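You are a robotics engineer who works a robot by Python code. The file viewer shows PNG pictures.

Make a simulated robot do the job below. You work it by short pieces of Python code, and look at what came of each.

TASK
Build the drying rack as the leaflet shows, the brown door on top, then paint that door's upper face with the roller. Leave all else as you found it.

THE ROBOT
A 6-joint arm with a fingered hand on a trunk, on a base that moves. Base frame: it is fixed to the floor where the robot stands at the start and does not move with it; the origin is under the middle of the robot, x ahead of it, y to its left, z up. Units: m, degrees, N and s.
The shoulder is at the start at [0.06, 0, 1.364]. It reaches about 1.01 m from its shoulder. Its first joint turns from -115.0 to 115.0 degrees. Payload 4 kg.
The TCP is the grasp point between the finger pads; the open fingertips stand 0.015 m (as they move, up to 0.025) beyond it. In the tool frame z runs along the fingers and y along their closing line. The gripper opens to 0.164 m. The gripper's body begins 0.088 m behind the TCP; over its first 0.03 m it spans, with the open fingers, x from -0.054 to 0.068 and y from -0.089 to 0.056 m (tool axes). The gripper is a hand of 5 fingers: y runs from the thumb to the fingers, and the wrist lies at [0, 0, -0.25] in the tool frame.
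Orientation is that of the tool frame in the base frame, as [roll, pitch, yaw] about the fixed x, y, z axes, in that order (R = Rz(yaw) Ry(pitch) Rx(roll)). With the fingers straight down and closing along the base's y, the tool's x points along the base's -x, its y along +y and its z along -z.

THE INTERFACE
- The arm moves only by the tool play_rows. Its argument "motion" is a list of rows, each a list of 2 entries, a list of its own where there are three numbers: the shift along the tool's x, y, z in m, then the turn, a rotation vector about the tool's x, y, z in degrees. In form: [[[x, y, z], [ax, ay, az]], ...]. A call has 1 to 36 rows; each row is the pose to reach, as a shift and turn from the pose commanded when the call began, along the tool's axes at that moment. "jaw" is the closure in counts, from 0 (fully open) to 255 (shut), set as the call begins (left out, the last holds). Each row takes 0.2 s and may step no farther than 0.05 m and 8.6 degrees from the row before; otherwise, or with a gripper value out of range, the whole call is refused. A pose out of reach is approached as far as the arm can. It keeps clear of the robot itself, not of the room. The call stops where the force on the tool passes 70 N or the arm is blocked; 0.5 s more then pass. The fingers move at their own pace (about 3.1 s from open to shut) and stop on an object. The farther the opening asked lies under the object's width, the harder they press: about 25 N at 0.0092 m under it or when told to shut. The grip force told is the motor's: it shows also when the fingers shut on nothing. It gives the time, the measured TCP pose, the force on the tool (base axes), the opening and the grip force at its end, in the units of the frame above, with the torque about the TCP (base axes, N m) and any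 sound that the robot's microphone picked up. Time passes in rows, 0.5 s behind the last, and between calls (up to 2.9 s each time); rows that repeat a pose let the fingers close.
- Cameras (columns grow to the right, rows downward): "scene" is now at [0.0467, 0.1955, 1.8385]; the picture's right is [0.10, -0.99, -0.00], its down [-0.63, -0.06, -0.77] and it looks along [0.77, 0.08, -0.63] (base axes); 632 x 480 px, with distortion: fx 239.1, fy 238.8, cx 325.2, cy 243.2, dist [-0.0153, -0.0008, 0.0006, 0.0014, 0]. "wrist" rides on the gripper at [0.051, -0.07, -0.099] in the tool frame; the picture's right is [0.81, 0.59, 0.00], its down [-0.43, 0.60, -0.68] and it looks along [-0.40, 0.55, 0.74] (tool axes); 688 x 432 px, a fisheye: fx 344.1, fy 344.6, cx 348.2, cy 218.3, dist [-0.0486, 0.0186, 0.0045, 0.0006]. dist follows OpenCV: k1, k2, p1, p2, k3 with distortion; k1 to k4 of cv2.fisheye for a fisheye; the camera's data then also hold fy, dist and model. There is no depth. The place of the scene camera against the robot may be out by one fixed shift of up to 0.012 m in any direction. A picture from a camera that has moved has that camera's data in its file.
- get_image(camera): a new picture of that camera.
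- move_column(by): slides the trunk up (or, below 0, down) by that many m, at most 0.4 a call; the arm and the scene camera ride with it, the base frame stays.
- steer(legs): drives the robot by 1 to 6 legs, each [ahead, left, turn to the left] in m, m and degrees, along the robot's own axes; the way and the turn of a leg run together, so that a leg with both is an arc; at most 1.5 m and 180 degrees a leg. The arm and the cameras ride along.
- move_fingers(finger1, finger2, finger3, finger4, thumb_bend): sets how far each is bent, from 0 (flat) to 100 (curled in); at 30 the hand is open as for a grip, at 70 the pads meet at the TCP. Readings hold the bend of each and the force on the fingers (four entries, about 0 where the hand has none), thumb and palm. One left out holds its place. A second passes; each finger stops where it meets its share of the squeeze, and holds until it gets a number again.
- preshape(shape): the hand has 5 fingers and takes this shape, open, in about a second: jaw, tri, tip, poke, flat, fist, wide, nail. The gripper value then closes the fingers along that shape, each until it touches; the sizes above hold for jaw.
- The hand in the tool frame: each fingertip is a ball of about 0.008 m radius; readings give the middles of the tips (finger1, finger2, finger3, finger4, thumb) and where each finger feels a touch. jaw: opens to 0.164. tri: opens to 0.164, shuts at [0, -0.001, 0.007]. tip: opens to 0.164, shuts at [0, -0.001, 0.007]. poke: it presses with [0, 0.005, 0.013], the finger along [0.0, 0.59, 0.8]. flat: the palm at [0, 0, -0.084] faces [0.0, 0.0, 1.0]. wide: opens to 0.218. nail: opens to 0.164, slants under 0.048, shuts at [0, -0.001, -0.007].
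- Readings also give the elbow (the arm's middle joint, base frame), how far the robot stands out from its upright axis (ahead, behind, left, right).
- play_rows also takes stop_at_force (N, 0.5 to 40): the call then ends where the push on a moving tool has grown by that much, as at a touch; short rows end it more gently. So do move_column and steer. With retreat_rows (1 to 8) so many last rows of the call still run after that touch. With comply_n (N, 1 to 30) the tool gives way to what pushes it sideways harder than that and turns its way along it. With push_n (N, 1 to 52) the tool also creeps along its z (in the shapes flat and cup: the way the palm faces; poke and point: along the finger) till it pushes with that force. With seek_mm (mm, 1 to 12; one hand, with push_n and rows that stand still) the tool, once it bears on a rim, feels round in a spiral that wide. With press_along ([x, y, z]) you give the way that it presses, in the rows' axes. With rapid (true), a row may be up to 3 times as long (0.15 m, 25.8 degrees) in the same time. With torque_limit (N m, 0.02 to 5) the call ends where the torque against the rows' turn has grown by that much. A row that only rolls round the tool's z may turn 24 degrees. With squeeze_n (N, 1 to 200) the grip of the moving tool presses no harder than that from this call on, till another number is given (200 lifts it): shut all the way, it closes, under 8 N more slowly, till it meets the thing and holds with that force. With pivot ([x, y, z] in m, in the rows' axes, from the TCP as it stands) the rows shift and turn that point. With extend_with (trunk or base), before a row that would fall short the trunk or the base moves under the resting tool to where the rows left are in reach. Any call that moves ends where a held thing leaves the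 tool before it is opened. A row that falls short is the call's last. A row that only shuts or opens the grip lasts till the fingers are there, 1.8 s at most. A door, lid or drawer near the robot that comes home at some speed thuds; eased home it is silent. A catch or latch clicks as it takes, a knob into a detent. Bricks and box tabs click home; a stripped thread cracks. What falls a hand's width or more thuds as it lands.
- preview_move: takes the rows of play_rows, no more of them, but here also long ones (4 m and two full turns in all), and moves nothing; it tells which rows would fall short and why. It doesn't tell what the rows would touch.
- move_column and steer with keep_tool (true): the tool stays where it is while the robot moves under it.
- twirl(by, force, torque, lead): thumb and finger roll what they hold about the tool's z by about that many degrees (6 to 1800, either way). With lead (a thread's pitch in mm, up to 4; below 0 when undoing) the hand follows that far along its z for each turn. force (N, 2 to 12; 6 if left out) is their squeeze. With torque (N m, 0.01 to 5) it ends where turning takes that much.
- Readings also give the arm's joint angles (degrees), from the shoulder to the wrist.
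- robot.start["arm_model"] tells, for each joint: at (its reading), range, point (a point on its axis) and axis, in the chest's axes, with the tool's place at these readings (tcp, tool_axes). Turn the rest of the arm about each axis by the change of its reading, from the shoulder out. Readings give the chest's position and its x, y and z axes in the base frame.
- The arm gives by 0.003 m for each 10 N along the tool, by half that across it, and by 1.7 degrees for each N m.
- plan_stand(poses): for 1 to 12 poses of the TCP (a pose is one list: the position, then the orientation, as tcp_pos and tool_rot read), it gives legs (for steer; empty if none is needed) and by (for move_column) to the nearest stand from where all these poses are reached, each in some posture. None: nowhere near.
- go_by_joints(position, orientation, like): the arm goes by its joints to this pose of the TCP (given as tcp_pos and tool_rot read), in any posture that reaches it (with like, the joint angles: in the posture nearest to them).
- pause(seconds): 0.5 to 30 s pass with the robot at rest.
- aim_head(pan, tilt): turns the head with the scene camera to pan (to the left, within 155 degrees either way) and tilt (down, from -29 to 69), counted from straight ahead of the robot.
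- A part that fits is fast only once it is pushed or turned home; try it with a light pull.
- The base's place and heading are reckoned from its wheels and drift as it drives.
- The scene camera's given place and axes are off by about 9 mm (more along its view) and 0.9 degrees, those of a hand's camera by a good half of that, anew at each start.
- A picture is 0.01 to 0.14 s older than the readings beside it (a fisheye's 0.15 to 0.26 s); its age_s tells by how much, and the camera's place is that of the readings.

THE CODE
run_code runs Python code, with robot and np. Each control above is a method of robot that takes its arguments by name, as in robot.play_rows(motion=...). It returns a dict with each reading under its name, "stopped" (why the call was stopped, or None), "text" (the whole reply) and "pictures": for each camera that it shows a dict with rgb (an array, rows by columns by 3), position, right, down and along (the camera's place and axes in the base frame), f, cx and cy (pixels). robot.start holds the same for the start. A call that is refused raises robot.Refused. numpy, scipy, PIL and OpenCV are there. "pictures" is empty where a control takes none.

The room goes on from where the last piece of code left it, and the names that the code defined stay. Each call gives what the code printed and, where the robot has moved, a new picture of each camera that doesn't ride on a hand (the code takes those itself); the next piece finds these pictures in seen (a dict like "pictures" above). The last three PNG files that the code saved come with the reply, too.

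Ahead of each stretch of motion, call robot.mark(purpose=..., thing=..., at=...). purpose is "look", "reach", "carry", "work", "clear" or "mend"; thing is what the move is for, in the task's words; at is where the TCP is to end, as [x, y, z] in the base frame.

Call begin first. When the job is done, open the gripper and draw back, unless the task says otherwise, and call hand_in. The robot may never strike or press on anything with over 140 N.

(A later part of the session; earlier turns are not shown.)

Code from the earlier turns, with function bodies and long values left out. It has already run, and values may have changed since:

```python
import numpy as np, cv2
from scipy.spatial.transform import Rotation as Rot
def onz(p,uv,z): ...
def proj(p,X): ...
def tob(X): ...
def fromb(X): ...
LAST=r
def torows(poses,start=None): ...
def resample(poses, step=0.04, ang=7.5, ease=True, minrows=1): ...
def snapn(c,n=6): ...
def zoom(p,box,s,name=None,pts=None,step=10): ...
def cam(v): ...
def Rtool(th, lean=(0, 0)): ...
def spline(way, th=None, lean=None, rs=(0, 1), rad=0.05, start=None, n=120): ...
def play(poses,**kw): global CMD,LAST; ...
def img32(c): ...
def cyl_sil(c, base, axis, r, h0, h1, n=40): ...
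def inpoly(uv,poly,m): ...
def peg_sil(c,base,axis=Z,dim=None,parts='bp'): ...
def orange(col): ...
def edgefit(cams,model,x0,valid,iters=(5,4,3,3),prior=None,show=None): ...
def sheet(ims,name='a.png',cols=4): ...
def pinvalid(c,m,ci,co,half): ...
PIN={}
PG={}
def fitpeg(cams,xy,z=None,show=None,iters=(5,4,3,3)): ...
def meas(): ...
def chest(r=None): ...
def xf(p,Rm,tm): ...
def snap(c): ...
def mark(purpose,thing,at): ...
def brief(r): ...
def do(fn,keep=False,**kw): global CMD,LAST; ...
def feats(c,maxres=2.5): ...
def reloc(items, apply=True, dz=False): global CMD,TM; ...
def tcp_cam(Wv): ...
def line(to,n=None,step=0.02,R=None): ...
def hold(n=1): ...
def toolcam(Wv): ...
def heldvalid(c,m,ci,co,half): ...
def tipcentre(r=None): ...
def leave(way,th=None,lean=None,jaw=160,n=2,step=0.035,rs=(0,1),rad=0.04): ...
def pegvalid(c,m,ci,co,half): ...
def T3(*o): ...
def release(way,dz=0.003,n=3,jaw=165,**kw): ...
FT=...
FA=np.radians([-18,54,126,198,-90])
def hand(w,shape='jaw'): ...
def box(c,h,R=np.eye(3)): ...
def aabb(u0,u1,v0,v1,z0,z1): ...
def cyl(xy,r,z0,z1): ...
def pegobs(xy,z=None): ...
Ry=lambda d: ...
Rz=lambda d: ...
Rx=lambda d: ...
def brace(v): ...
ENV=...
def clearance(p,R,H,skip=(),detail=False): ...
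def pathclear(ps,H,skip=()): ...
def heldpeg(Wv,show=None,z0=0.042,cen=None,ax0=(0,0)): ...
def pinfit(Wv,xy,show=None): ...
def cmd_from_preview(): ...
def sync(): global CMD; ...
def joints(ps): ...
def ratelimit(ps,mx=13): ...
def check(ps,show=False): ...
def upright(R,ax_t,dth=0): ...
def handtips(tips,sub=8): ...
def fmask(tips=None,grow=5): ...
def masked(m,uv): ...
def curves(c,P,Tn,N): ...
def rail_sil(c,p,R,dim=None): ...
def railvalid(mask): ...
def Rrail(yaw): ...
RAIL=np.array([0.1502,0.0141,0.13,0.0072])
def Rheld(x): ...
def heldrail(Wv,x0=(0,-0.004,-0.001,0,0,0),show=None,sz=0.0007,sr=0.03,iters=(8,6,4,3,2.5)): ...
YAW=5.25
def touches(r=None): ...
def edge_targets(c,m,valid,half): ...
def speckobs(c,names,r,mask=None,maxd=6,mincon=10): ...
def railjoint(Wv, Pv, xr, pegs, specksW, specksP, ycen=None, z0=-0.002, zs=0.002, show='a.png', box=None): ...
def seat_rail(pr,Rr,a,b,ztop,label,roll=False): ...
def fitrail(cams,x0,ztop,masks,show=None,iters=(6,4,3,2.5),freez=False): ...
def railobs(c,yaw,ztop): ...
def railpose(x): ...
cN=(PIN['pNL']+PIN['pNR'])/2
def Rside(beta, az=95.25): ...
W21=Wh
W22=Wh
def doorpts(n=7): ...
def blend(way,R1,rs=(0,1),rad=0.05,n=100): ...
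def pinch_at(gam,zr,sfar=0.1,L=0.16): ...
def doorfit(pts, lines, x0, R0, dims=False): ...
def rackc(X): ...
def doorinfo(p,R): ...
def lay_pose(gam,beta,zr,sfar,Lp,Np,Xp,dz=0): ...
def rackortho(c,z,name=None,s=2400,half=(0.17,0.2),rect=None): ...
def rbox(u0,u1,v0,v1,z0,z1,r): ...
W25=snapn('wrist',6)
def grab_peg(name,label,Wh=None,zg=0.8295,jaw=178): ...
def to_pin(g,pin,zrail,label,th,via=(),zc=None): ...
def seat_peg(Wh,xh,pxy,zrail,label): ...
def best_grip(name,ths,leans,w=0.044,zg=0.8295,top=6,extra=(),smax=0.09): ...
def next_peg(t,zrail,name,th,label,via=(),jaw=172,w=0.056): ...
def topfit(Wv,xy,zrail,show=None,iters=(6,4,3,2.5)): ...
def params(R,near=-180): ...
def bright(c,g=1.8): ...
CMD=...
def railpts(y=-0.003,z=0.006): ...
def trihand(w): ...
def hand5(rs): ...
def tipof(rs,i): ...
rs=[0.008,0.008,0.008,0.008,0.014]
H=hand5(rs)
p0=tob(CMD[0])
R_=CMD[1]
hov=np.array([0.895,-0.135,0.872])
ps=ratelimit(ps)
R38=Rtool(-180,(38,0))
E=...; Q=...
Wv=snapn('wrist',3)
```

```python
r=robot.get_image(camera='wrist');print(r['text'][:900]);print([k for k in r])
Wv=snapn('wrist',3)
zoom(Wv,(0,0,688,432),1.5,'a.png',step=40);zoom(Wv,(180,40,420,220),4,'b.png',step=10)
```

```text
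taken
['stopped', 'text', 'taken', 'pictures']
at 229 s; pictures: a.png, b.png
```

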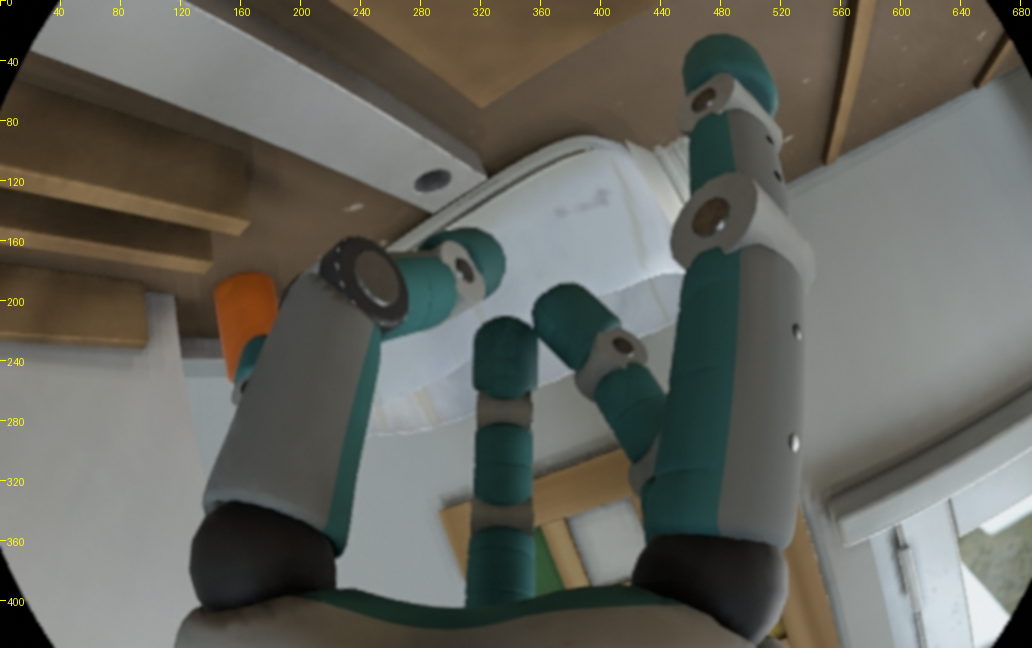

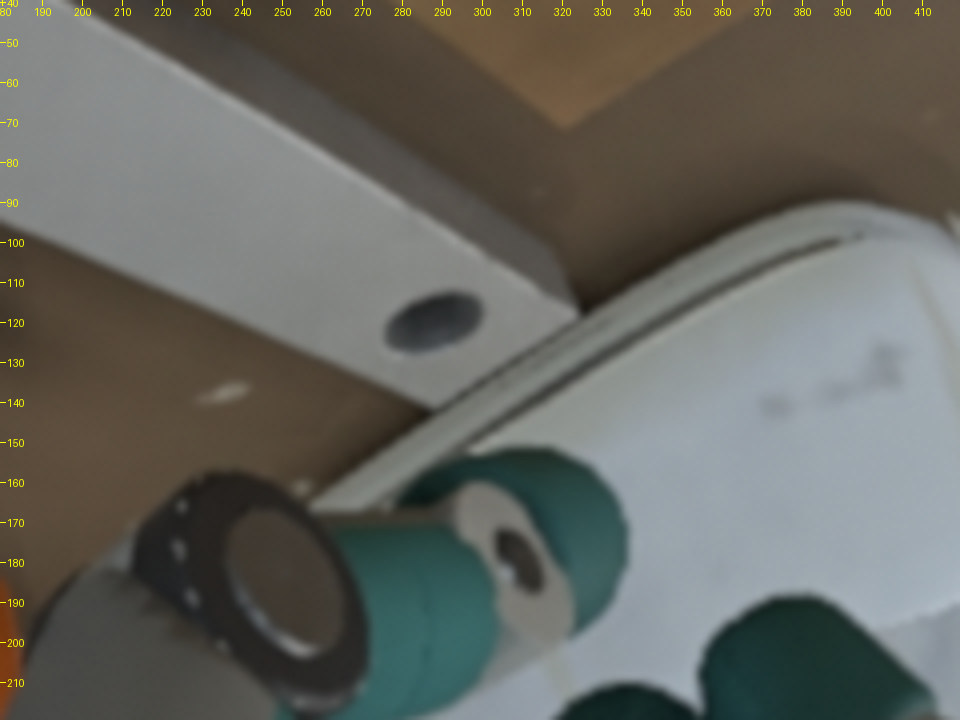

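```python
c=cam(Wv);W27=Wv
print('tcp_cam',tob(tcp_cam(Wv)[0]),'cmd',tob(CMD[0]))
x4=fitrail([c],(0.7905,-0.1495,-92.1),0.800,[fmask(grow=7)]);print(x4)
print('hole',tob(onz(c,[(287.8,119.8)],0.800)),T3((Wv,(287.8,119.8)),(W25,(315.5,190))))
print('door corner',tob(onz(c,[(320.5,72)],0.818)),T3((Wv,(320.5,72)),(W25,(273,148))))
print('tray base',tob(onz(c,[(258,164),(287,142),(325,117),(360,98)],0.786)).round(4))
print('tray rim',tob(onz(c,[(250,260),(300,230),(350,205),(420,192),(445,183)],0.86)).round(4))
print('slat1 end',tob(onz(c,[(165.5,146),(162.5,155.5)],0.818)).round(4))
print('peg I',fitpeg([c],PG['I']))
u_=np.array([[0.954,v,z] for v in np.linspace(-0.28,-0.11,12) for z in (0.786,0.86)])
zoom(Wv,(100,40,500,320),2.6,'a.png',pts=proj(c,fromb(u_)),step=20)
```

```text
tcp_cam [ 0.8977 -0.1347  0.8713] cmd [ 0.895 -0.135  0.872]
(array([  0.795 ,  -0.1495, -92.197 ,   0.8   ]), 71, np.float64(0.15))
hole [[ 0.9243 -0.1543  0.8   ]] (array([ 0.9198, -0.1518,  0.8032]), [(0.1, -0.3), (-0.1, 0.2)])
door corner [[ 0.8848 -0.1118  0.818 ]] (array([ 0.8773, -0.1089,  0.8239]), [(0.6, -1.4), (-0.1, 0.8)])
tray base [[ 0.9666 -0.2135  0.786 ]
 [ 0.965  -0.1824  0.786 ]
 [ 0.9655 -0.1486  0.786 ]
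 [ 0.9689 -0.1217  0.786 ]]
tray rim [[ 0.9339 -0.218   0.86  ]
 [ 0.9288 -0.1722  0.86  ]
 [ 0.9316 -0.1409  0.86  ]
 [ 0.9741 -0.1137  0.86  ]
 [ 0.9826 -0.0986  0.86  ]]
slat1 end [[ 0.857  -0.1817  0.818 ]
 [ 0.8598 -0.1887  0.818 ]]
peg I (array([ 0.9145, -0.2714]), np.int64(38), np.float64(0.15))
at 229 s; pictures: a.png
```

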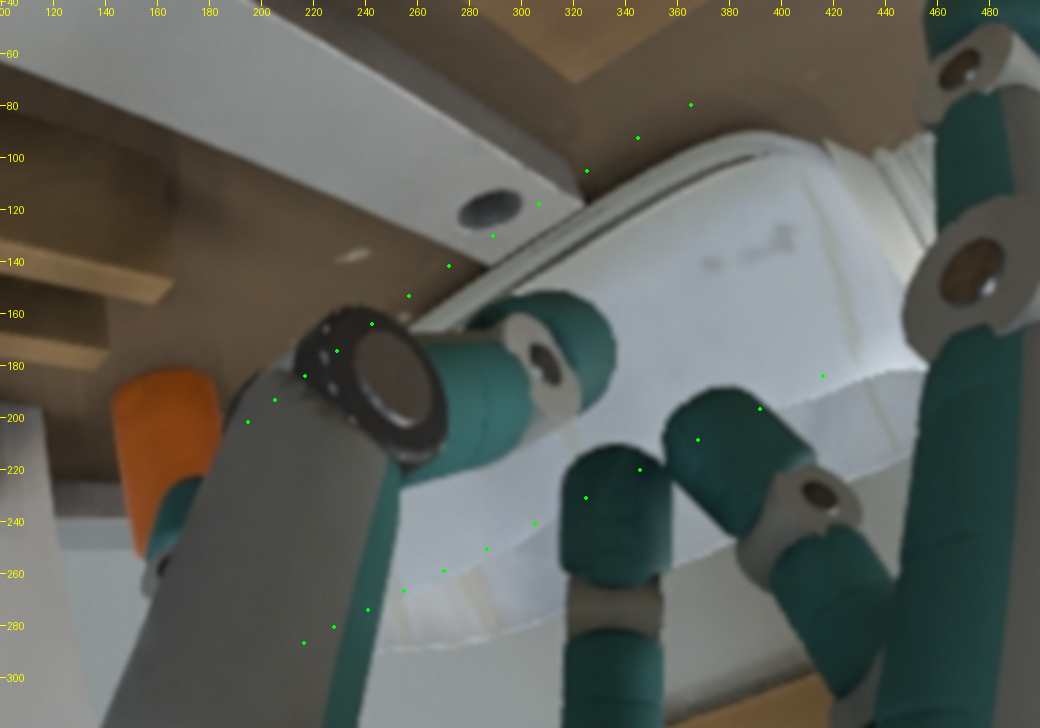

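```python
print(RAIL)
print(fitrail([c],(0.7905,-0.1495,-92.1),0.802,[fmask(grow=7)],freez=True))
hole=tob(onz(c,[(287.8,119.8)],0.8028))[0]+(tob(CMD[0])-tob(tcp_cam(Wv)[0]));print(hole)
tt=np.array([0,-0.0135,0.0067]);R_=CMD[1]
pH=lambda dz,du=0:fromb(hole+[du,0,dz])-R_@tt
rs=[0.076,0.0135,0.0135,0.078,0.0135]
print(clearance(pH(0.025,-0.003),R_,hand5(rs),(),True),clearance(pH(0.004),R_,hand5([0.0135]*5),('rail4','bench'),True))
mark('reach','rail',tob(pH(0.005)))
ps=line(tob(pH(0.025,-0.003)),step=0.012);check(ps)
play(ps);print(LAST['bend'],LAST['fingertips'])
```

```text
[0.1502 0.0141 0.13   0.0072]
(array([  0.7942,  -0.149 , -92.2129,   0.8007]), 71, np.float64(0.08))
[ 0.9178 -0.1525  0.8035]
[('tray', 0.0096, 1), ('brown', 0.0164, 0), ('I', 0.0179, 3), ('rail4', 0.0202, 4)] [('tray', 0.0066, 1), ('brown', 0.0141, 0), ('slat1', 0.0169, 4), ('slat2', 0.028, 3)]
rows 5 ik err 0.0 q min [  37.   45.    0.  101.  101.   22. -136.] max [  37.   52.    0.  109.  104.   23. -133.] max step 2.0
t 230.9 stopped None tcp [ 0.9221 -0.1539  0.8416] th,lean [-180.3   38.    -0.1] F [-0.1  0.1 -0.1] T [-0.01  0.02  0.03] w 0.0002 gf 0.0 ff [0.1, 0.0, 0.1, 0.0, 0.0, 0.0] q [37.1, 51.9, 0.0, 100.9, 101.5, 22.5, -133.4]
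  meas-cmd mm [ 0.8 -1.4 -0.5] deg [ 0.1  -0.   -0.26]
[67.0, 68.0, 69.0, 66.0, 67.0] [[0.0102, -0.0041, 0.009], [0.006, 0.0075, 0.0081], [-0.0068, 0.0072, 0.0075], [-0.014, -0.0048, 0.0094], [0.0002, -0.0145, 0.0057]]
at 231 s; pictures: scene
```

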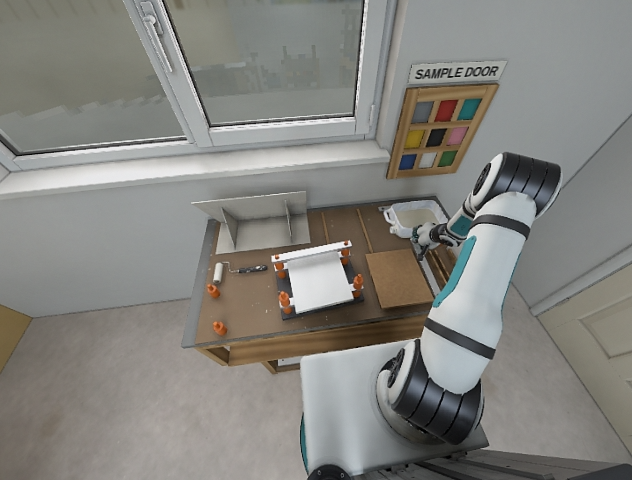

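```python
Wv=snapn('wrist',3);c=cam(Wv);W28=Wv
x4=fitrail([c],(0.7935,-0.149,-92.2),0.8015,[fmask(grow=7)],freez=True);print(x4)
x4b=fitrail([c,cam(W27)],(0.7935,-0.149,-92.2),0.8015,[fmask(grow=7),fmask(tips=[[0.0727,-0.0232,0.0134],[0.0081,0.0111,0.0079],[-0.007,0.0098,0.0081],[-0.0747,-0.024,0.0111],[0.0002,-0.0135,0.0067]],grow=7)],freez=True);print(x4b)
pc,Rc_=tcp_cam(Wv);print('thumb by cam',tob(pc+Rc_@np.array([0,-0.0142,0.0062])),'tcp',tob(pc),'cmd',tob(CMD[0]))
x=x4b[0];zoom(Wv,(140,0,540,300),2.6,'a.png',pts=rail_sil(c,fromb([x[0],x[1],x[3]]),Rrail(x[2]))[0],step=20)
```

```text
(array([  0.7933,  -0.1506, -92.0424,   0.8009]), 68, np.float64(0.12))
(array([  0.7937,  -0.1488, -92.3697,   0.801 ]), 121, np.float64(0.34))
thumb by cam [ 0.9147 -0.1537  0.8287] tcp [ 0.9221 -0.1538  0.8423] cmd [ 0.9213 -0.1525  0.8421]
at 231 s; pictures: a.png
```

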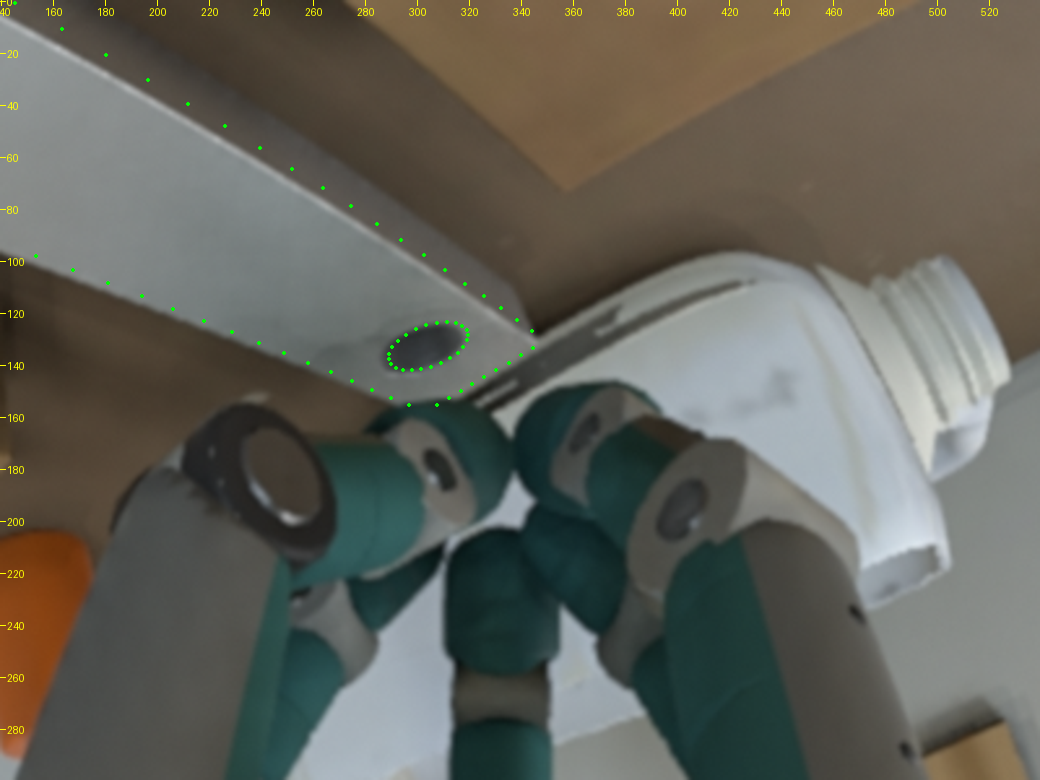

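```python
h2=tob(onz(c,[(303,133.3)],0.8028))[0];print(h2,T3((W27,(287.8,119.8)),(W28,(303,133.3))),T3((W25,(315.5,190)),(W28,(303,133.3))))
th_=tob(pc+Rc_@np.array([0,-0.0142,0.0062]));d=h2-th_;print(d)
assert abs(d[0])<0.008 and abs(d[1])<0.005
g=tob(CMD[0])+d+[-0.0005,0,0]   # ball centre at the level of the rail's top
R_=CMD[1]
mark('reach','rail',g+[0,0,0.005])
ps=[(fromb(g+[0,0,dz]),R_) for dz in (0.020,0.015,0.011,0.008,0.006,0.0045)]
play(ps,stop_at_force=4);print(LAST['fingertips'])
Wv=snapn('wrist',3);zoom(Wv,(140,0,540,300),2.6,'a.png',step=20)
```

```text
[ 0.9204 -0.1533  0.8028] (array([ 0.9247, -0.1549,  0.7999]), [(-0.5, 0.6), (0.7, -0.8)]) (array([ 0.9199, -0.1526,  0.8027]), [(-0.2, 0.6), (0.5, -1.2)])
[ 0.0057  0.0004 -0.0259]
t 232.7 stopped None tcp [ 0.9285 -0.1526  0.8211] th,lean [-180.1   38.2    0. ] F [-1.3  0.6  2.7] T [ 0.01  0.01 -0.01] w 0.0001 gf 0.3 ff [0.0, 0.0, 0.0, 0.1, 1.4, 0.1] q [36.7, 55.1, 0.0, 98.7, 104.4, 22.6, -136.1]
  > touch: [-, -, -, -, [-0.0001, -0.0141, 0.0065]]
  meas-cmd mm [ 2.  -0.5  0.4] deg [ 0.1  -0.2  -0.06]
[[0.0114, -0.0045, 0.0083], [0.0064, 0.0092, 0.0079], [-0.0065, 0.0081, 0.0081], [-0.0112, -0.0037, 0.0084], [0.0002, -0.0133, 0.0064]]
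at 233 s; pictures: scene, a.png
```

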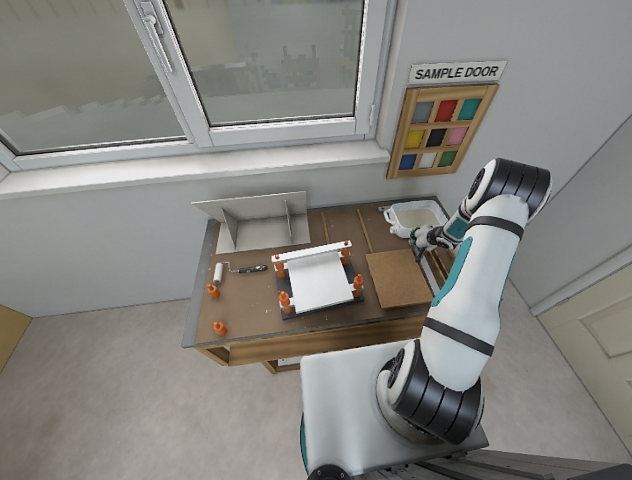

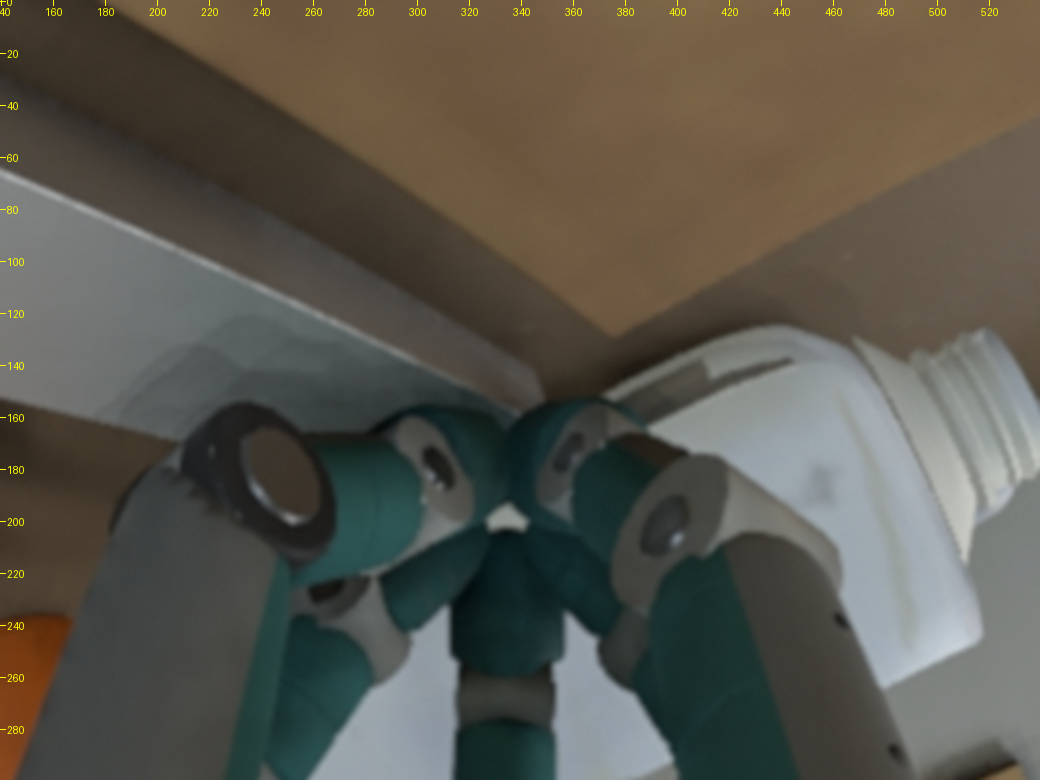

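```python
p0=tob(CMD[0]);g=p0+[-0.143,0.0055,0]
mark('work','rail',g)
ps=line(g,step=0.018);assert check(ps)<1
play(ps,stop_at_force=12)
Wv=snapn('wrist',3);Pv=snapn('scene',4);zoom(Wv,(0,0,688,432),1.5,'a.png',step=40);zoom(Pv,(355,200,525,350),6,'b.png')
```

```text
rows 10 ik err 0.0 q min [  37.   48.    0.   98.  104.   22. -161.] max [  48.   55.    0.  119.  116.   31. -136.] max step 4.0
t 238.9 stopped None tcp [ 0.7841 -0.1457  0.8214] th,lean [-180.2   38.1   -0. ] F [-0.4 -0.1  1.6] T [ 0.   -0.01  0.01] w 0.0001 gf 0.0 ff [0.0, 0.0, 0.1, 0.0, 0.0, 0.0] q [47.9, 47.7, 0.0, 119.4, 116.0, 30.8, -160.9]
  meas-cmd mm [0.5 0.9 0.7] deg [ 0.1  -0.1  -0.16]
at 239 s; pictures: scene, a.png, b.png
```

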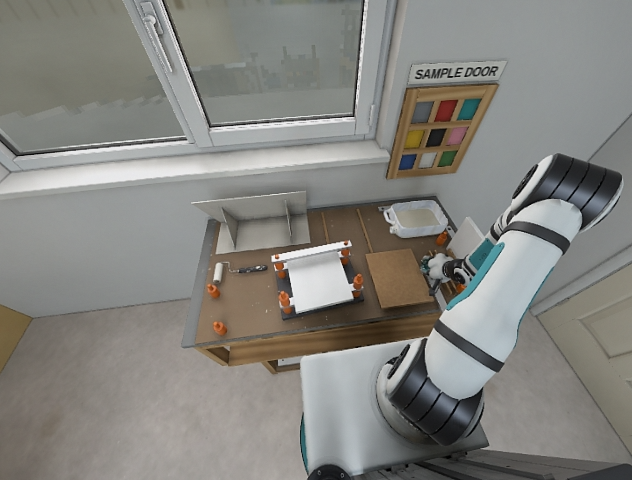

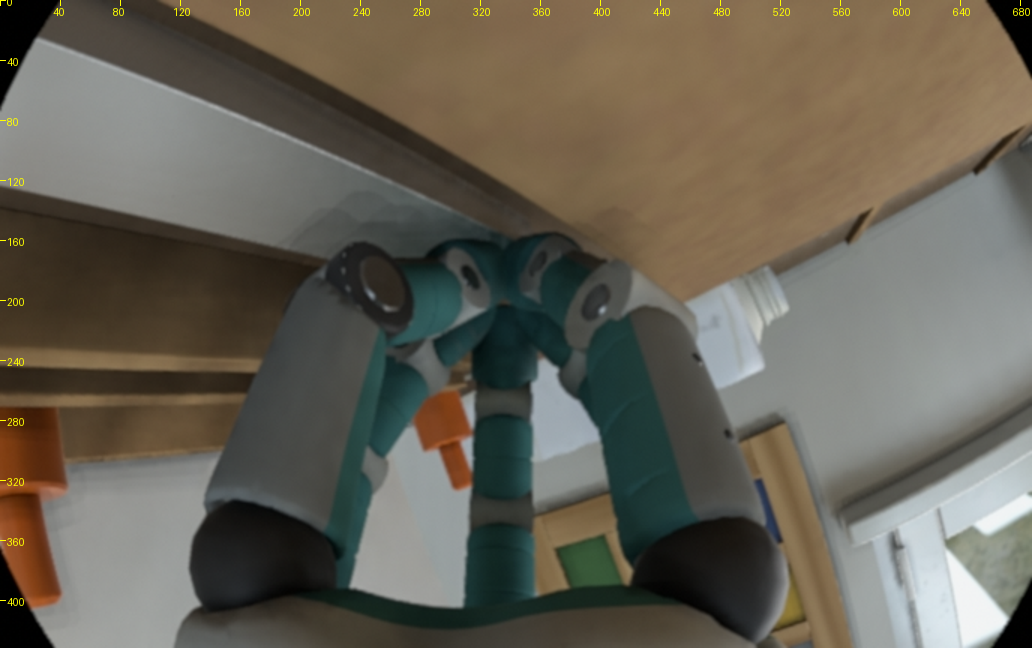

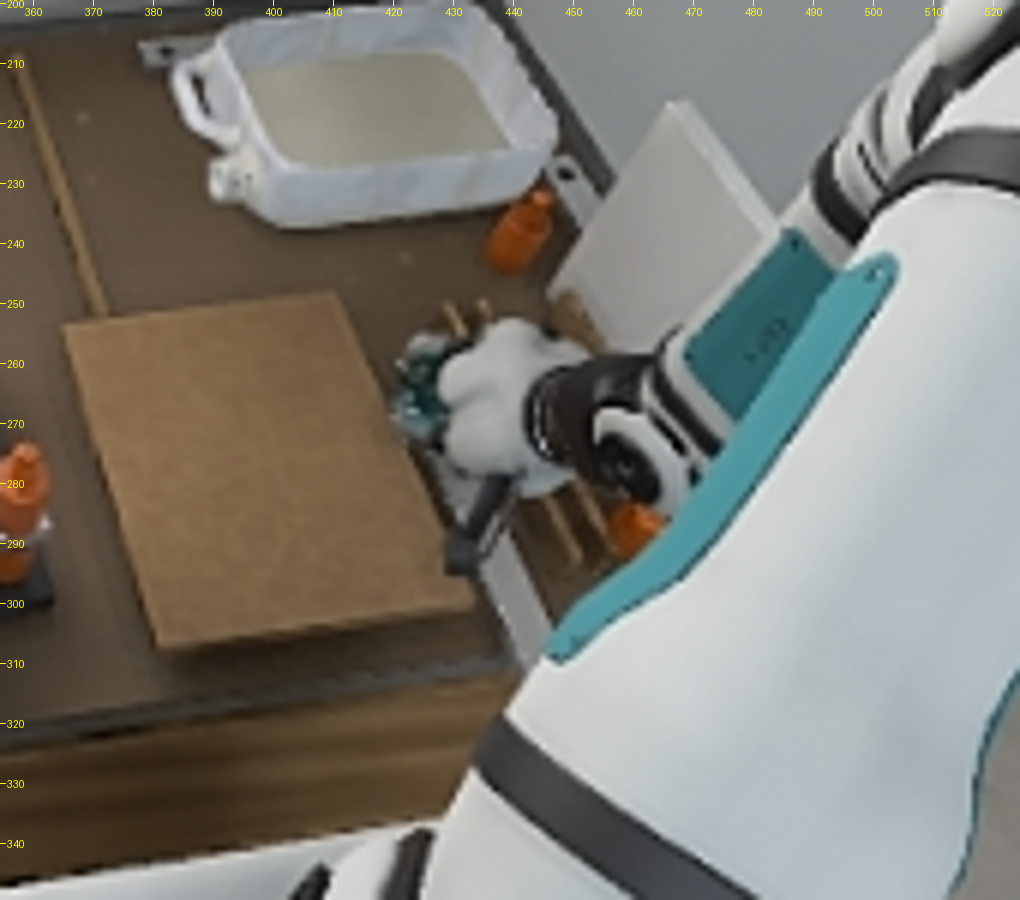

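```python
ENV['rail4']=railobs([0.647,-0.143],-92.2,0.800)
p0=tob(CMD[0]);hov=np.array([0.617,-0.143,0.862])
ps=resample(spline([p0+[0,0,0.07],[0.66,-0.14,0.905],hov],th=-272.2,lean=(11,0),rs=(0.15,0.92),rad=0.05),step=0.03)
ps=ratelimit(ps);assert check(ps)<1;pathclear(ps[2:],hand(0.055,'tri'))
print([tob(p).round(3) for p,R in ps[:4]])
```

```text
rows 21 ik err 0.0 q min [  48.   27.    0.  119.   34.   15. -161.] max [ 55.  48.   0. 131. 115.  31.   5.] max step 13.0
clearance 3 [('H', -0.0057, 3), ('white2', 0.0357, 3), ('slat2', 0.0386, 3), ('slat3', 0.0484, 3)]
[array([ 0.784, -0.147,  0.837]), array([ 0.78 , -0.146,  0.865]), array([ 0.775, -0.146,  0.872]), array([ 0.771, -0.146,  0.88 ])]
at 239 s; pictures: none, as the robot has not moved
```

```python
ps=resample(spline([p0+[0,0.004,0.095],[0.66,-0.135,0.92],hov],th=-272.2,lean=(11,0),rs=(0.15,0.92),rad=0.04),step=0.03)
ps=ratelimit(ps);assert check(ps)<1
k=[i for i,(p,R) in enumerate(ps) if tob(p)[2]>0.862][0]+1;print(k)
for i,(p,R) in enumerate(ps[k-1:]):
    r_=min(0.1187,0.012+0.07*(0.2*i+0.35));print(i,round(r_,3),clearance(p,R,hand5([r_,0.04,0.04,r_,0.035]),(),True)[:2])
```

```text
rows 20 ik err 0.0 q min [  47.   24.    0.  119.   32.   15. -161.] max [ 55.  48.   0. 131. 115.  31.   6.] max step 12.0
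2
0 0.037 [('slat1', 0.0262, 3), ('brown', 0.0268, 0)]
1 0.051 [('slat1', 0.0328, 3), ('slat2', 0.0354, 3)]
2 0.065 [('slat2', 0.0389, 3), ('slat1', 0.0401, 3)]
3 0.079 [('slat2', 0.0408, 3), ('slat1', 0.0453, 3)]
4 0.092 [('slat2', 0.044, 3), ('H', 0.0472, 3)]
5 0.107 [('H', 0.0283, 3), ('white2', 0.0399, 3)]
6 0.119 [('H', 0.0166, 3), ('white2', 0.0348, 3)]
7 0.119 [('H', 0.0173, 3), ('white2', 0.0454, 3)]
8 0.119 [('H', 0.0312, 3), ('slat2', 0.0562, 3)]
9 0.119 [('H', 0.0521, 3), ('white2', 0.0612, 2)]
10 0.119 [('white2', 0.0608, 2), ('slat1', 0.0712, 3)]
11 0.119 [('white2', 0.0613, 2), ('H', 0.0708, 2)]
12 0.119 [('white2', 0.0627, 2), ('H', 0.067, 2)]
13 0.119 [('white2', 0.0646, 2), ('H', 0.0658, 2)]
14 0.119 [('H', 0.0674, 2), ('white2', 0.0675, 2)]
15 0.119 [('brown', 0.0681, 4), ('slat1', 0.0686, 2)]
16 0.119 [('brown', 0.054, 4), ('H', 0.0586, 1)]
17 0.119 [('brown', 0.0392, 4), ('slat1', 0.0427, 1)]
18 0.119 [('brown', 0.0338, 4), ('slat1', 0.0364, 1)]
at 239 s; pictures: none, as the robot has not moved
```

```python
mark('reach','rail',[0.625,-0.143,0.803])
play(ps[:k]);play(ps[k:],jaw=172)
print(LAST['shape'],LAST['bend'],LAST['fingertips'])
Wv=snapn('wrist',3);c=cam(Wv)
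x4=fitrail([c],(0.647,-0.143,-92.2),0.8025,[fmask(grow=7)],iters=(10,8,5,4,3));print(x4,tob(tcp_cam(Wv)[0]))
x=x4[0];zoom(Wv,(0,0,688,432),1.5,'a.png',pts=rail_sil(c,fromb([x[0],x[1],x[3]]),Rrail(x[2]))[0],step=40)
```

```text
t 239.8 stopped None tcp [ 0.7831 -0.1446  0.8636] th,lean [-180.9   37.9    0.2] F [ 0.2  0.6 -0.2] T [-0.04  0.    0.  ] w 0.0001 gf 0.0 ff [0.0, 0.0, 0.0, 0.1, 0.0, 0.0] q [47.8, 40.8, 0.0, 122.3, 109.5, 29.1, -152.5]
  meas-cmd mm [-0.4  0.1 -1.3] deg [ 0.28 -0.15  0.01]
t 244.0 stopped None tcp [ 0.6179 -0.1425  0.862 ] th,lean [-272.2   10.9    0.1] F [-0.8  0.3 -1.2] T [ 0.   -0.01  0.06] w 0.0539 gf 0.0 ff [0.0, 0.1, 0.0, 0.0, 0.0, 0.1] q [54.5, 30.4, 0.0, 131.3, 37.2, 14.9, 1.5]
  meas-cmd mm [0.9 0.5 0. ] deg [ 0.07  0.09 -0.  ]
tri [0.0, 57.0, 57.0, 0.0, 57.0] [[0.1134, -0.0368, -0.01], [0.0204, 0.0284, 0.0059], [-0.0207, 0.0275, 0.0064], [-0.1117, -0.0361, -0.0107], [0.0001, -0.035, 0.006]]
(array([  0.6492,  -0.1451, -91.7694,   0.8025]), 52, np.float64(0.5)) [ 0.6175 -0.1443  0.8617]
at 244 s; pictures: scene, a.png
```

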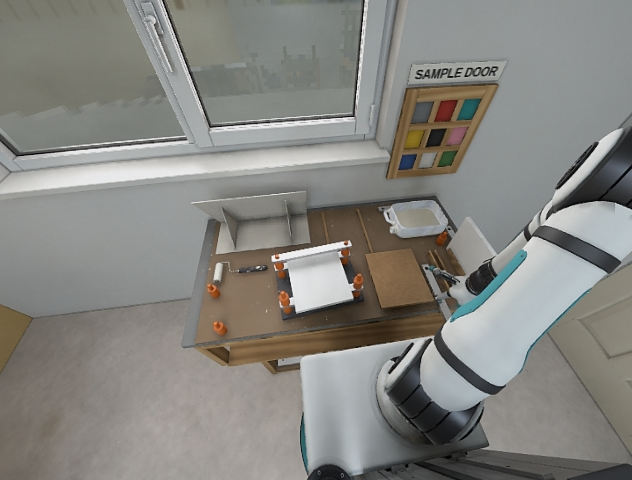

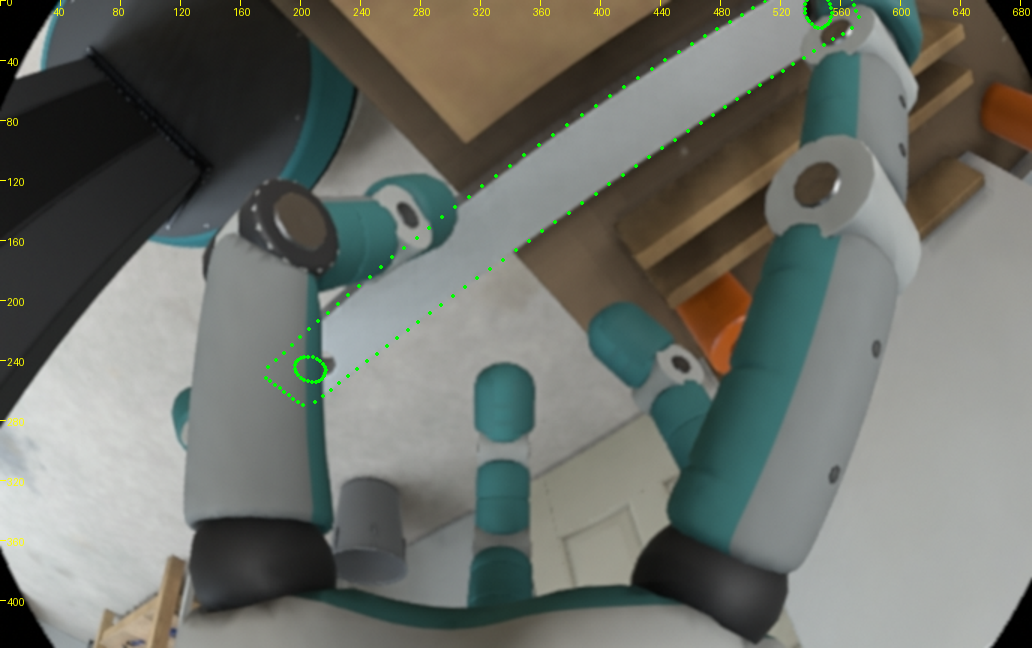

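```python
print(tob(onz(c,[(310,94)],0.821)),tob(onz(c,[(342,168),(390,215)],0.789)))
ENV['rail4']=railobs([0.653,-0.1452],-91.8,0.800)
g=np.array([0.6095,-0.1452,0.8025]);R_=Rtool(-271.8,(11,0))
print(clearance(fromb(g-[0,0,0.003]),R_,hand(0.047,'tri'),(),True))
mark('reach','rail',g)
ps=line(g,step=0.018,R=R_);assert check(ps)<1
play(ps,jaw=180)
assert np.linalg.norm(LAST['force'])<5
play(hold(1),jaw=255)
Wv=snapn('wrist',3);zoom(Wv,(0,0,688,432),1.5,'a.png',step=40)
```

```text
[[ 0.637  -0.1096  0.821 ]] [[ 0.617  -0.1654  0.789 ]
 [ 0.6194 -0.2159  0.789 ]]
[('bench', 0.0007, 4), ('brown', 0.0054, 0), ('rail4', 0.0073, 4), ('slat1', 0.011, 1)]
rows 5 ik err 0.0 q min [ 55.  31.   0. 128.  37.  10. -26.] max [ 56.  41.   0. 131.  63.  15.   1.] max step 8.0
t 246.1 stopped None tcp [ 0.6102 -0.1445  0.8037] th,lean [-271.6   10.9    0.3] F [-1.4  0.1  4.5] T [ 0.14 -0.04  0.04] w 0.0491 gf 0.0 ff [0.0, 0.1, 0.0, 0.1, 4.4, 0.0] q [55.6, 40.5, 0.0, 128.4, 61.0, 10.5, -24.4]
  > touch: [-, -, -, -, [0.002, -0.0327, 0.0157]]
  meas-cmd mm [0.7 0.7 1.2] deg [0.25 0.09 0.22]
t 248.0 stopped None tcp [ 0.6104 -0.1449  0.8036] th,lean [-271.8   10.8    0.5] F [-0.5  0.4  2.9] T [ 0.11 -0.01 -0.01] w 0.0285 gf 25.0 ff [0.4, 12.3, 11.2, 0.0, 26.5, 0.1] q [55.7, 40.6, 0.0, 128.4, 61.1, 10.6, -24.5]
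  > mean force: [-0.12, 1.33, 4.09]
  > touch: [[0.1022, -0.0398, -0.0007], [0.0093, 0.0114, 0.0052], [-0.0097, 0.012, 0.0054], -, [-0.0003, -0.0172, 0.006]]
  meas-cmd mm [0.9 0.3 1.1] deg [0.45 0.18 0.06]
at 248 s; pictures: scene, a.png
```

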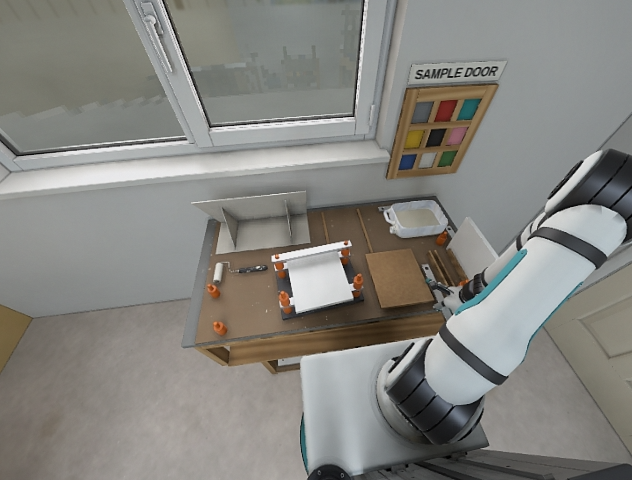

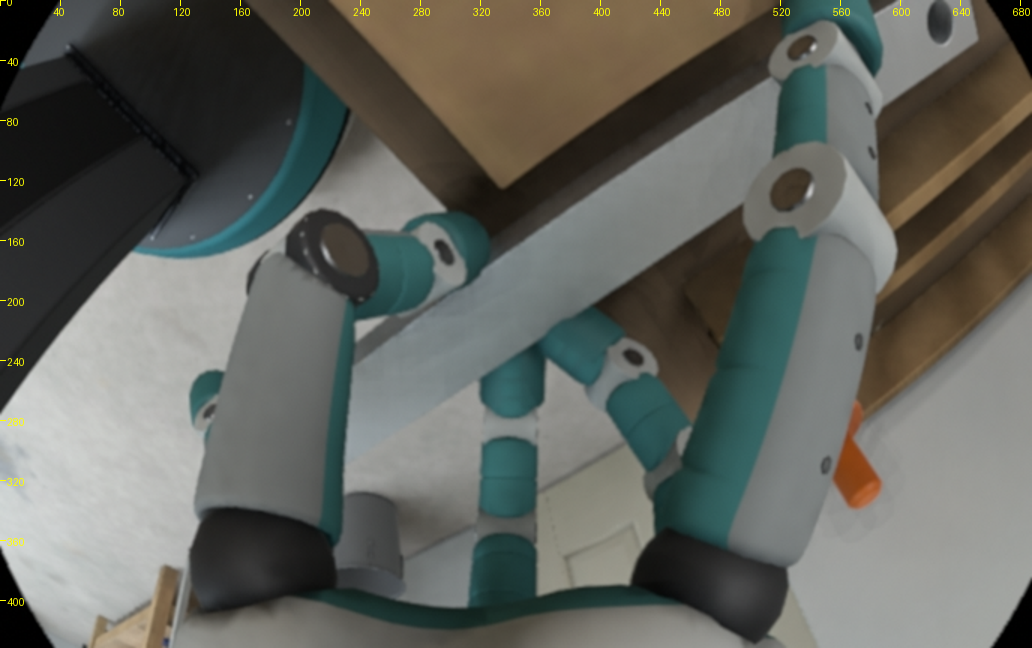

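```python
ENV.pop('rail4',None)
p0=tob(CMD[0]);R0=CMD[1]
# rail in tool frame
prb=fromb([0.6525,-0.1465,0.803-0.0012]);Rrb=Rrail(-91.8)
if (Rrb[:,0]@R0[:,0])<0: Rrb=Rrb@np.diag([-1,-1,1.])
xr0=np.r_[R0.T@(prb-CMD[0]),Rot.from_matrix(R0.T@Rrb@np.diag([1,-1,-1.])).as_rotvec()];xr0[1]=-0.0025;print(xr0[:3]*1000,np.degrees(xr0[3:]))
def railpts2(x): 
    R=Rheld(x);return np.array([np.r_[x[:3]+R@[a,dy,-0.007],0.0075,9] for a in np.linspace(-0.143,0.143,15) for dy in (-0.007,0.007)])
HR=np.r_[hand5([0.093,0.0195,0.0195,0.093,0.0216]),railpts2(xr0)]
R1=Rz(YAW+91.8)@R0;print(params(R1))
tgt=np.r_[cN+[0.002,0],0.967]-tob(R1@xr0[:3]);print(tgt)
ps=resample(blend([p0+[0,0,0.09],[0.64,-0.05,0.975],[0.68,0.15,0.995],np.r_[tgt[:2],0.995],tgt],R1,rs=(0.25,0.85),rad=0.05),step=0.04)
ps=ratelimit(ps);print(check(ps,True));pathclear(ps[1:],HR,('bench',))
for p,R in ps: print(tob(p).round(3),clearance(p,R,HR,('bench',),True)[:2])
```

```text
[42.0965 -2.5     8.8919] [ -0.3455 -10.9946  -0.    ]
(np.float64(-174.75000000000006), array([-1.3501, 10.9168]))
[0.7133 0.252  0.9677]
rows 21 ik err 0.0 q min [ -6.   4.   0. 128.  17.  10. -26.] max [ 56.  41.   0. 142.  63.  40.  17.] max step 11.0
[[ 56.  41.   0. 128.  63.  10. -26.]
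 [ 56.  37.   0. 129.  52.  12. -15.]
 [ 56.  34.   0. 130.  44.  13.  -7.]
 [ 55.  30.   0. 131.  38.  15.  -0.]
 [ 54.  24.   0. 134.  30.  18.  10.]
 [ 50.  17.   0. 137.  25.  20.  17.]
 [ 47.  13.   0. 139.  23.  24.  16.]
 [ 44.  10.   0. 140.  22.  27.  13.]
 [ 41.   8.   0. 141.  21.  29.   9.]
 [ 39.   6.   0. 141.  21.  30.   5.]
 [ 36.   5.   0. 142.  21.  31.   1.]
 [ 33.   5.   0. 142.  20.  32.  -3.]
 [ 30.   4.   0. 142.  20.  34.  -7.]
 [ 26.   4.   0. 142.  19.  35. -11.]
 [ 23.   4.   0. 142.  19.  36. -14.]
 [ 19.   4.   0. 141.  18.  37. -17.]
 [ 15.   4.   0. 141.  18.  38. -20.]
 [ 10.   5.   0. 140.  17.  39. -22.]
 [  4.   6.   0. 138.  17.  40. -23.]
 [ -2.   8.   0. 136.  18.  39. -17.]
 [ -6.  11.   0. 134.  19.  37. -15.]
 [ -6.  13.   0. 134.  20.  35. -16.]]
5.738849622049048e-11
clearance 19 [('t2NR', 0.0126, 3), ('t2NL', 0.0187, 9), ('onpNR', 0.0643, 3), ('door1', 0.067, 3)]
[ 0.61  -0.145  0.824] [('brown', 0.0116, 0), ('slat1', 0.018, 9)]
[ 0.61  -0.144  0.844] [('brown', 0.0242, 9), ('slat1', 0.0246, 9)]
[ 0.61  -0.143  0.864] [('brown', 0.0378, 9), ('slat1', 0.0392, 9)]
[ 0.615 -0.13   0.9  ] [('brown', 0.0675, 9), ('slat1', 0.0774, 9)]
[ 0.623 -0.104  0.928] [('brown', 0.0952, 9), ('slat1', 0.1158, 1)]
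[ 0.631 -0.078  0.95 ] [('brown', 0.1163, 2), ('white2', 0.1449, 2)]
[ 0.637 -0.056  0.964] [('brown', 0.1294, 2), ('white2', 0.1606, 2)]
[ 0.643 -0.035  0.973] [('railF2', 0.124, 9), ('t2NR', 0.1349, 0)]
[ 0.647 -0.014  0.978] [('railF2', 0.0945, 9), ('t2FR', 0.106, 9)]
[0.651 0.006 0.981] [('t2NR', 0.0764, 9), ('railF2', 0.0783, 9)]
[0.655 0.025 0.983] [('t2NR', 0.0522, 9), ('railF2', 0.0745, 9)]
[0.659 0.044 0.984] [('t2NR', 0.0382, 9), ('t2FR', 0.0828, 9)]
[0.663 0.064 0.986] [('t2NR', 0.0373, 9), ('railF2', 0.0942, 9)]
[0.667 0.084 0.988] [('t2NR', 0.0396, 9), ('door1', 0.0972, 9)]
[0.671 0.105 0.99 ] [('t2NR', 0.0439, 9), ('door1', 0.0993, 9)]
[0.676 0.128 0.992] [('t2NR', 0.0481, 9), ('door1', 0.1012, 9)]
[0.683 0.154 0.994] [('t2NR', 0.0474, 2), ('t2NL', 0.0864, 9)]
[0.693 0.189 0.995] [('t2NR', 0.045, 2), ('t2NL', 0.0622, 9)]
[0.705 0.226 0.994] [('t2NR', 0.0433, 3), ('t2NL', 0.0448, 9)]
[0.713 0.25  0.981] [('t2NR', 0.0226, 3), ('t2NL', 0.0323, 9)]
[0.713 0.252 0.968] [('t2NR', 0.0126, 3), ('t2NL', 0.0187, 9)]
at 248 s; pictures: none, as the robot has not moved
```

```python
r=robot.preview_move(motion=torows(ps));print(r['text'][:600])
```

```text
every row is in reach
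fingertips at the last pose, as now bent (base frame): [[0.75, 0.075, 0.989], [0.773, -0.026, 0.964], [0.768, -0.043, 0.961], [0.694, -0.118, 0.949], [0.734, -0.023, 0.962]]
at 248 s; pictures: scene
```

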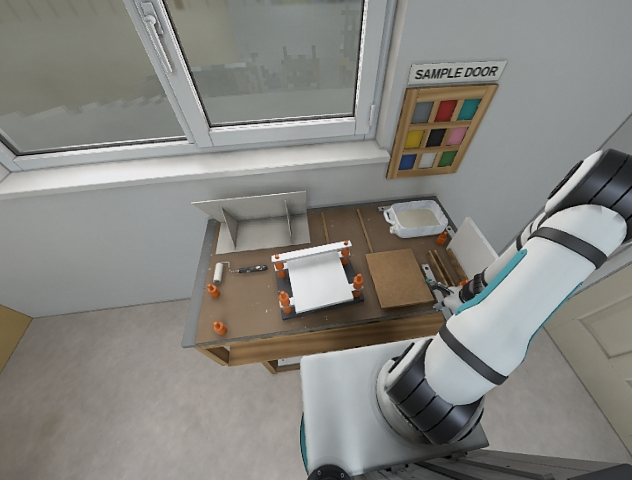

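```python
mark('carry','rail',tgt-[0,0,0.046])
play(ps[:3])
Wv=snapn('wrist',2);xr=heldrail(Wv,x0=xr0,sz=0.002,iters=(12,8,6,4,3))
if abs(np.degrees(xr[4]-xr0[4]))<4 and LAST['grip_width']>0.026:
    play(ps[3:])
    Wv=snapn('wrist',4);Pv=snapn('scene',6)
    xr=heldrail(Wv,x0=xr,sz=0.002)
zoom(Wv,(0,0,688,432),1.5,'b.png',pts=rail_sil(toolcam(Wv),xr[:3],Rheld(xr))[0],step=40)
```

```text
t 249.1 stopped None tcp [ 0.6114 -0.143   0.8611] th,lean [-271.8   10.8    0.1] F [-0.3  0.4 -1.9] T [0.02 0.07 0.05] w 0.0285 gf 24.6 ff [0.1, 13.6, 13.4, 0.0, 27.1, 0.1] q [55.3, 30.3, 0.0, 131.7, 37.3, 15.0, 0.1]
  > touch: [-, [0.0091, 0.012, 0.0062], [-0.01, 0.0107, 0.0055], -, [-0.0006, -0.0171, 0.0063]]
  meas-cmd mm [ 1.3  0.3 -2.4] deg [ 0.06  0.19 -0.01]
held rail [36.8725 -1.9183 10.7691] rot [ -0.3211 -12.5603  -0.4249] 43 0.09
t 254.0 stopped None tcp [0.7138 0.2511 0.9681] th,lean [-174.8   -1.2   11. ] F [-0.2 -0.2 -2. ] T [-0.06 -0.   -0.01] w 0.0278 gf 25.0 ff [0.1, 15.0, 13.7, 0.0, 28.8, 0.1] q [-6.3, 12.3, 0.0, 134.7, 19.9, 34.6, -15.8]
  > touch: [-, [0.0115, 0.0105, 0.0062], [-0.0111, 0.0112, 0.0056], -, [0.0, -0.0175, 0.0058]]
  meas-cmd mm [ 0.6 -0.9  0.4] deg [ 0.12 -0.14 -0.1 ]
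held rail [40.3092 -1.8121 14.8117] rot [ -0.0631 -14.8518  -0.2711] 52 0.06
at 254 s; pictures: scene, b.png
```

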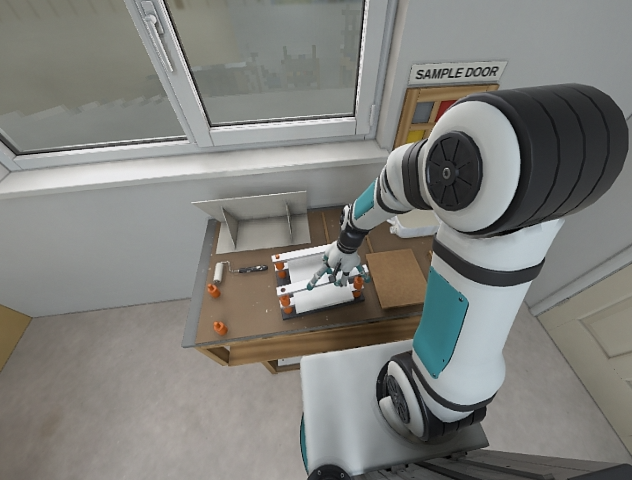

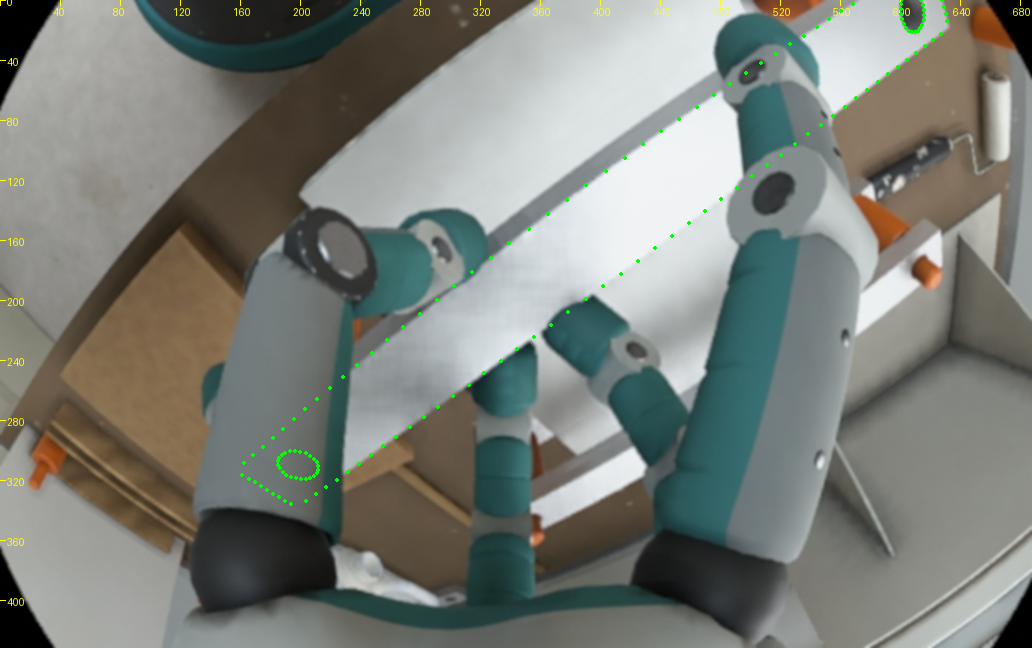

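```python
HOLES_OK=(1,)
pegsN=[np.r_[PIN[k],0.861] for k in ('pNR','pNL')]
xj,pr,Rr,pt,Rt=railjoint(Wv,Pv,xr,pegsN,['t2'],['t1','t2','t3','t5'],ycen=-0.0022,z0=xr[2],zs=0.0015)
print(PIN['pNL'],PIN['pNR'])
W2_=snapn('wrist',2);x2=heldrail(W2_,x0=xr,sz=0.002)
```

```text
rail in tool [40.2877 -1.8842 14.706 ] [  0.0241 -14.8721  -0.2389] | wrist err [-0.2642 -2.2881 -0.9024] [-0.0836  0.0315 -0.0374] | head err [-1.6544  0.3342  1.1242] [-0.0005  0.0928 -0.0707]
n [52, 51, 0, 33, 2, 29] specks [('t2', -0.3, 0.0)] 2 holes [(1, [0.05, -0.01])] cost 8.7
holes at [0.696  0.4213 0.951 ] [0.7204 0.1631 0.9681] tcp [0.7139 0.2502 0.9662] cmd [0.7133 0.252  0.9677]
[0.693  0.4245] [0.7166 0.1648]
held rail [40.4102 -1.7688 14.9232] rot [  0.0369 -14.8612  -0.2472] 52 0.06
at 254 s; pictures: a.png
```

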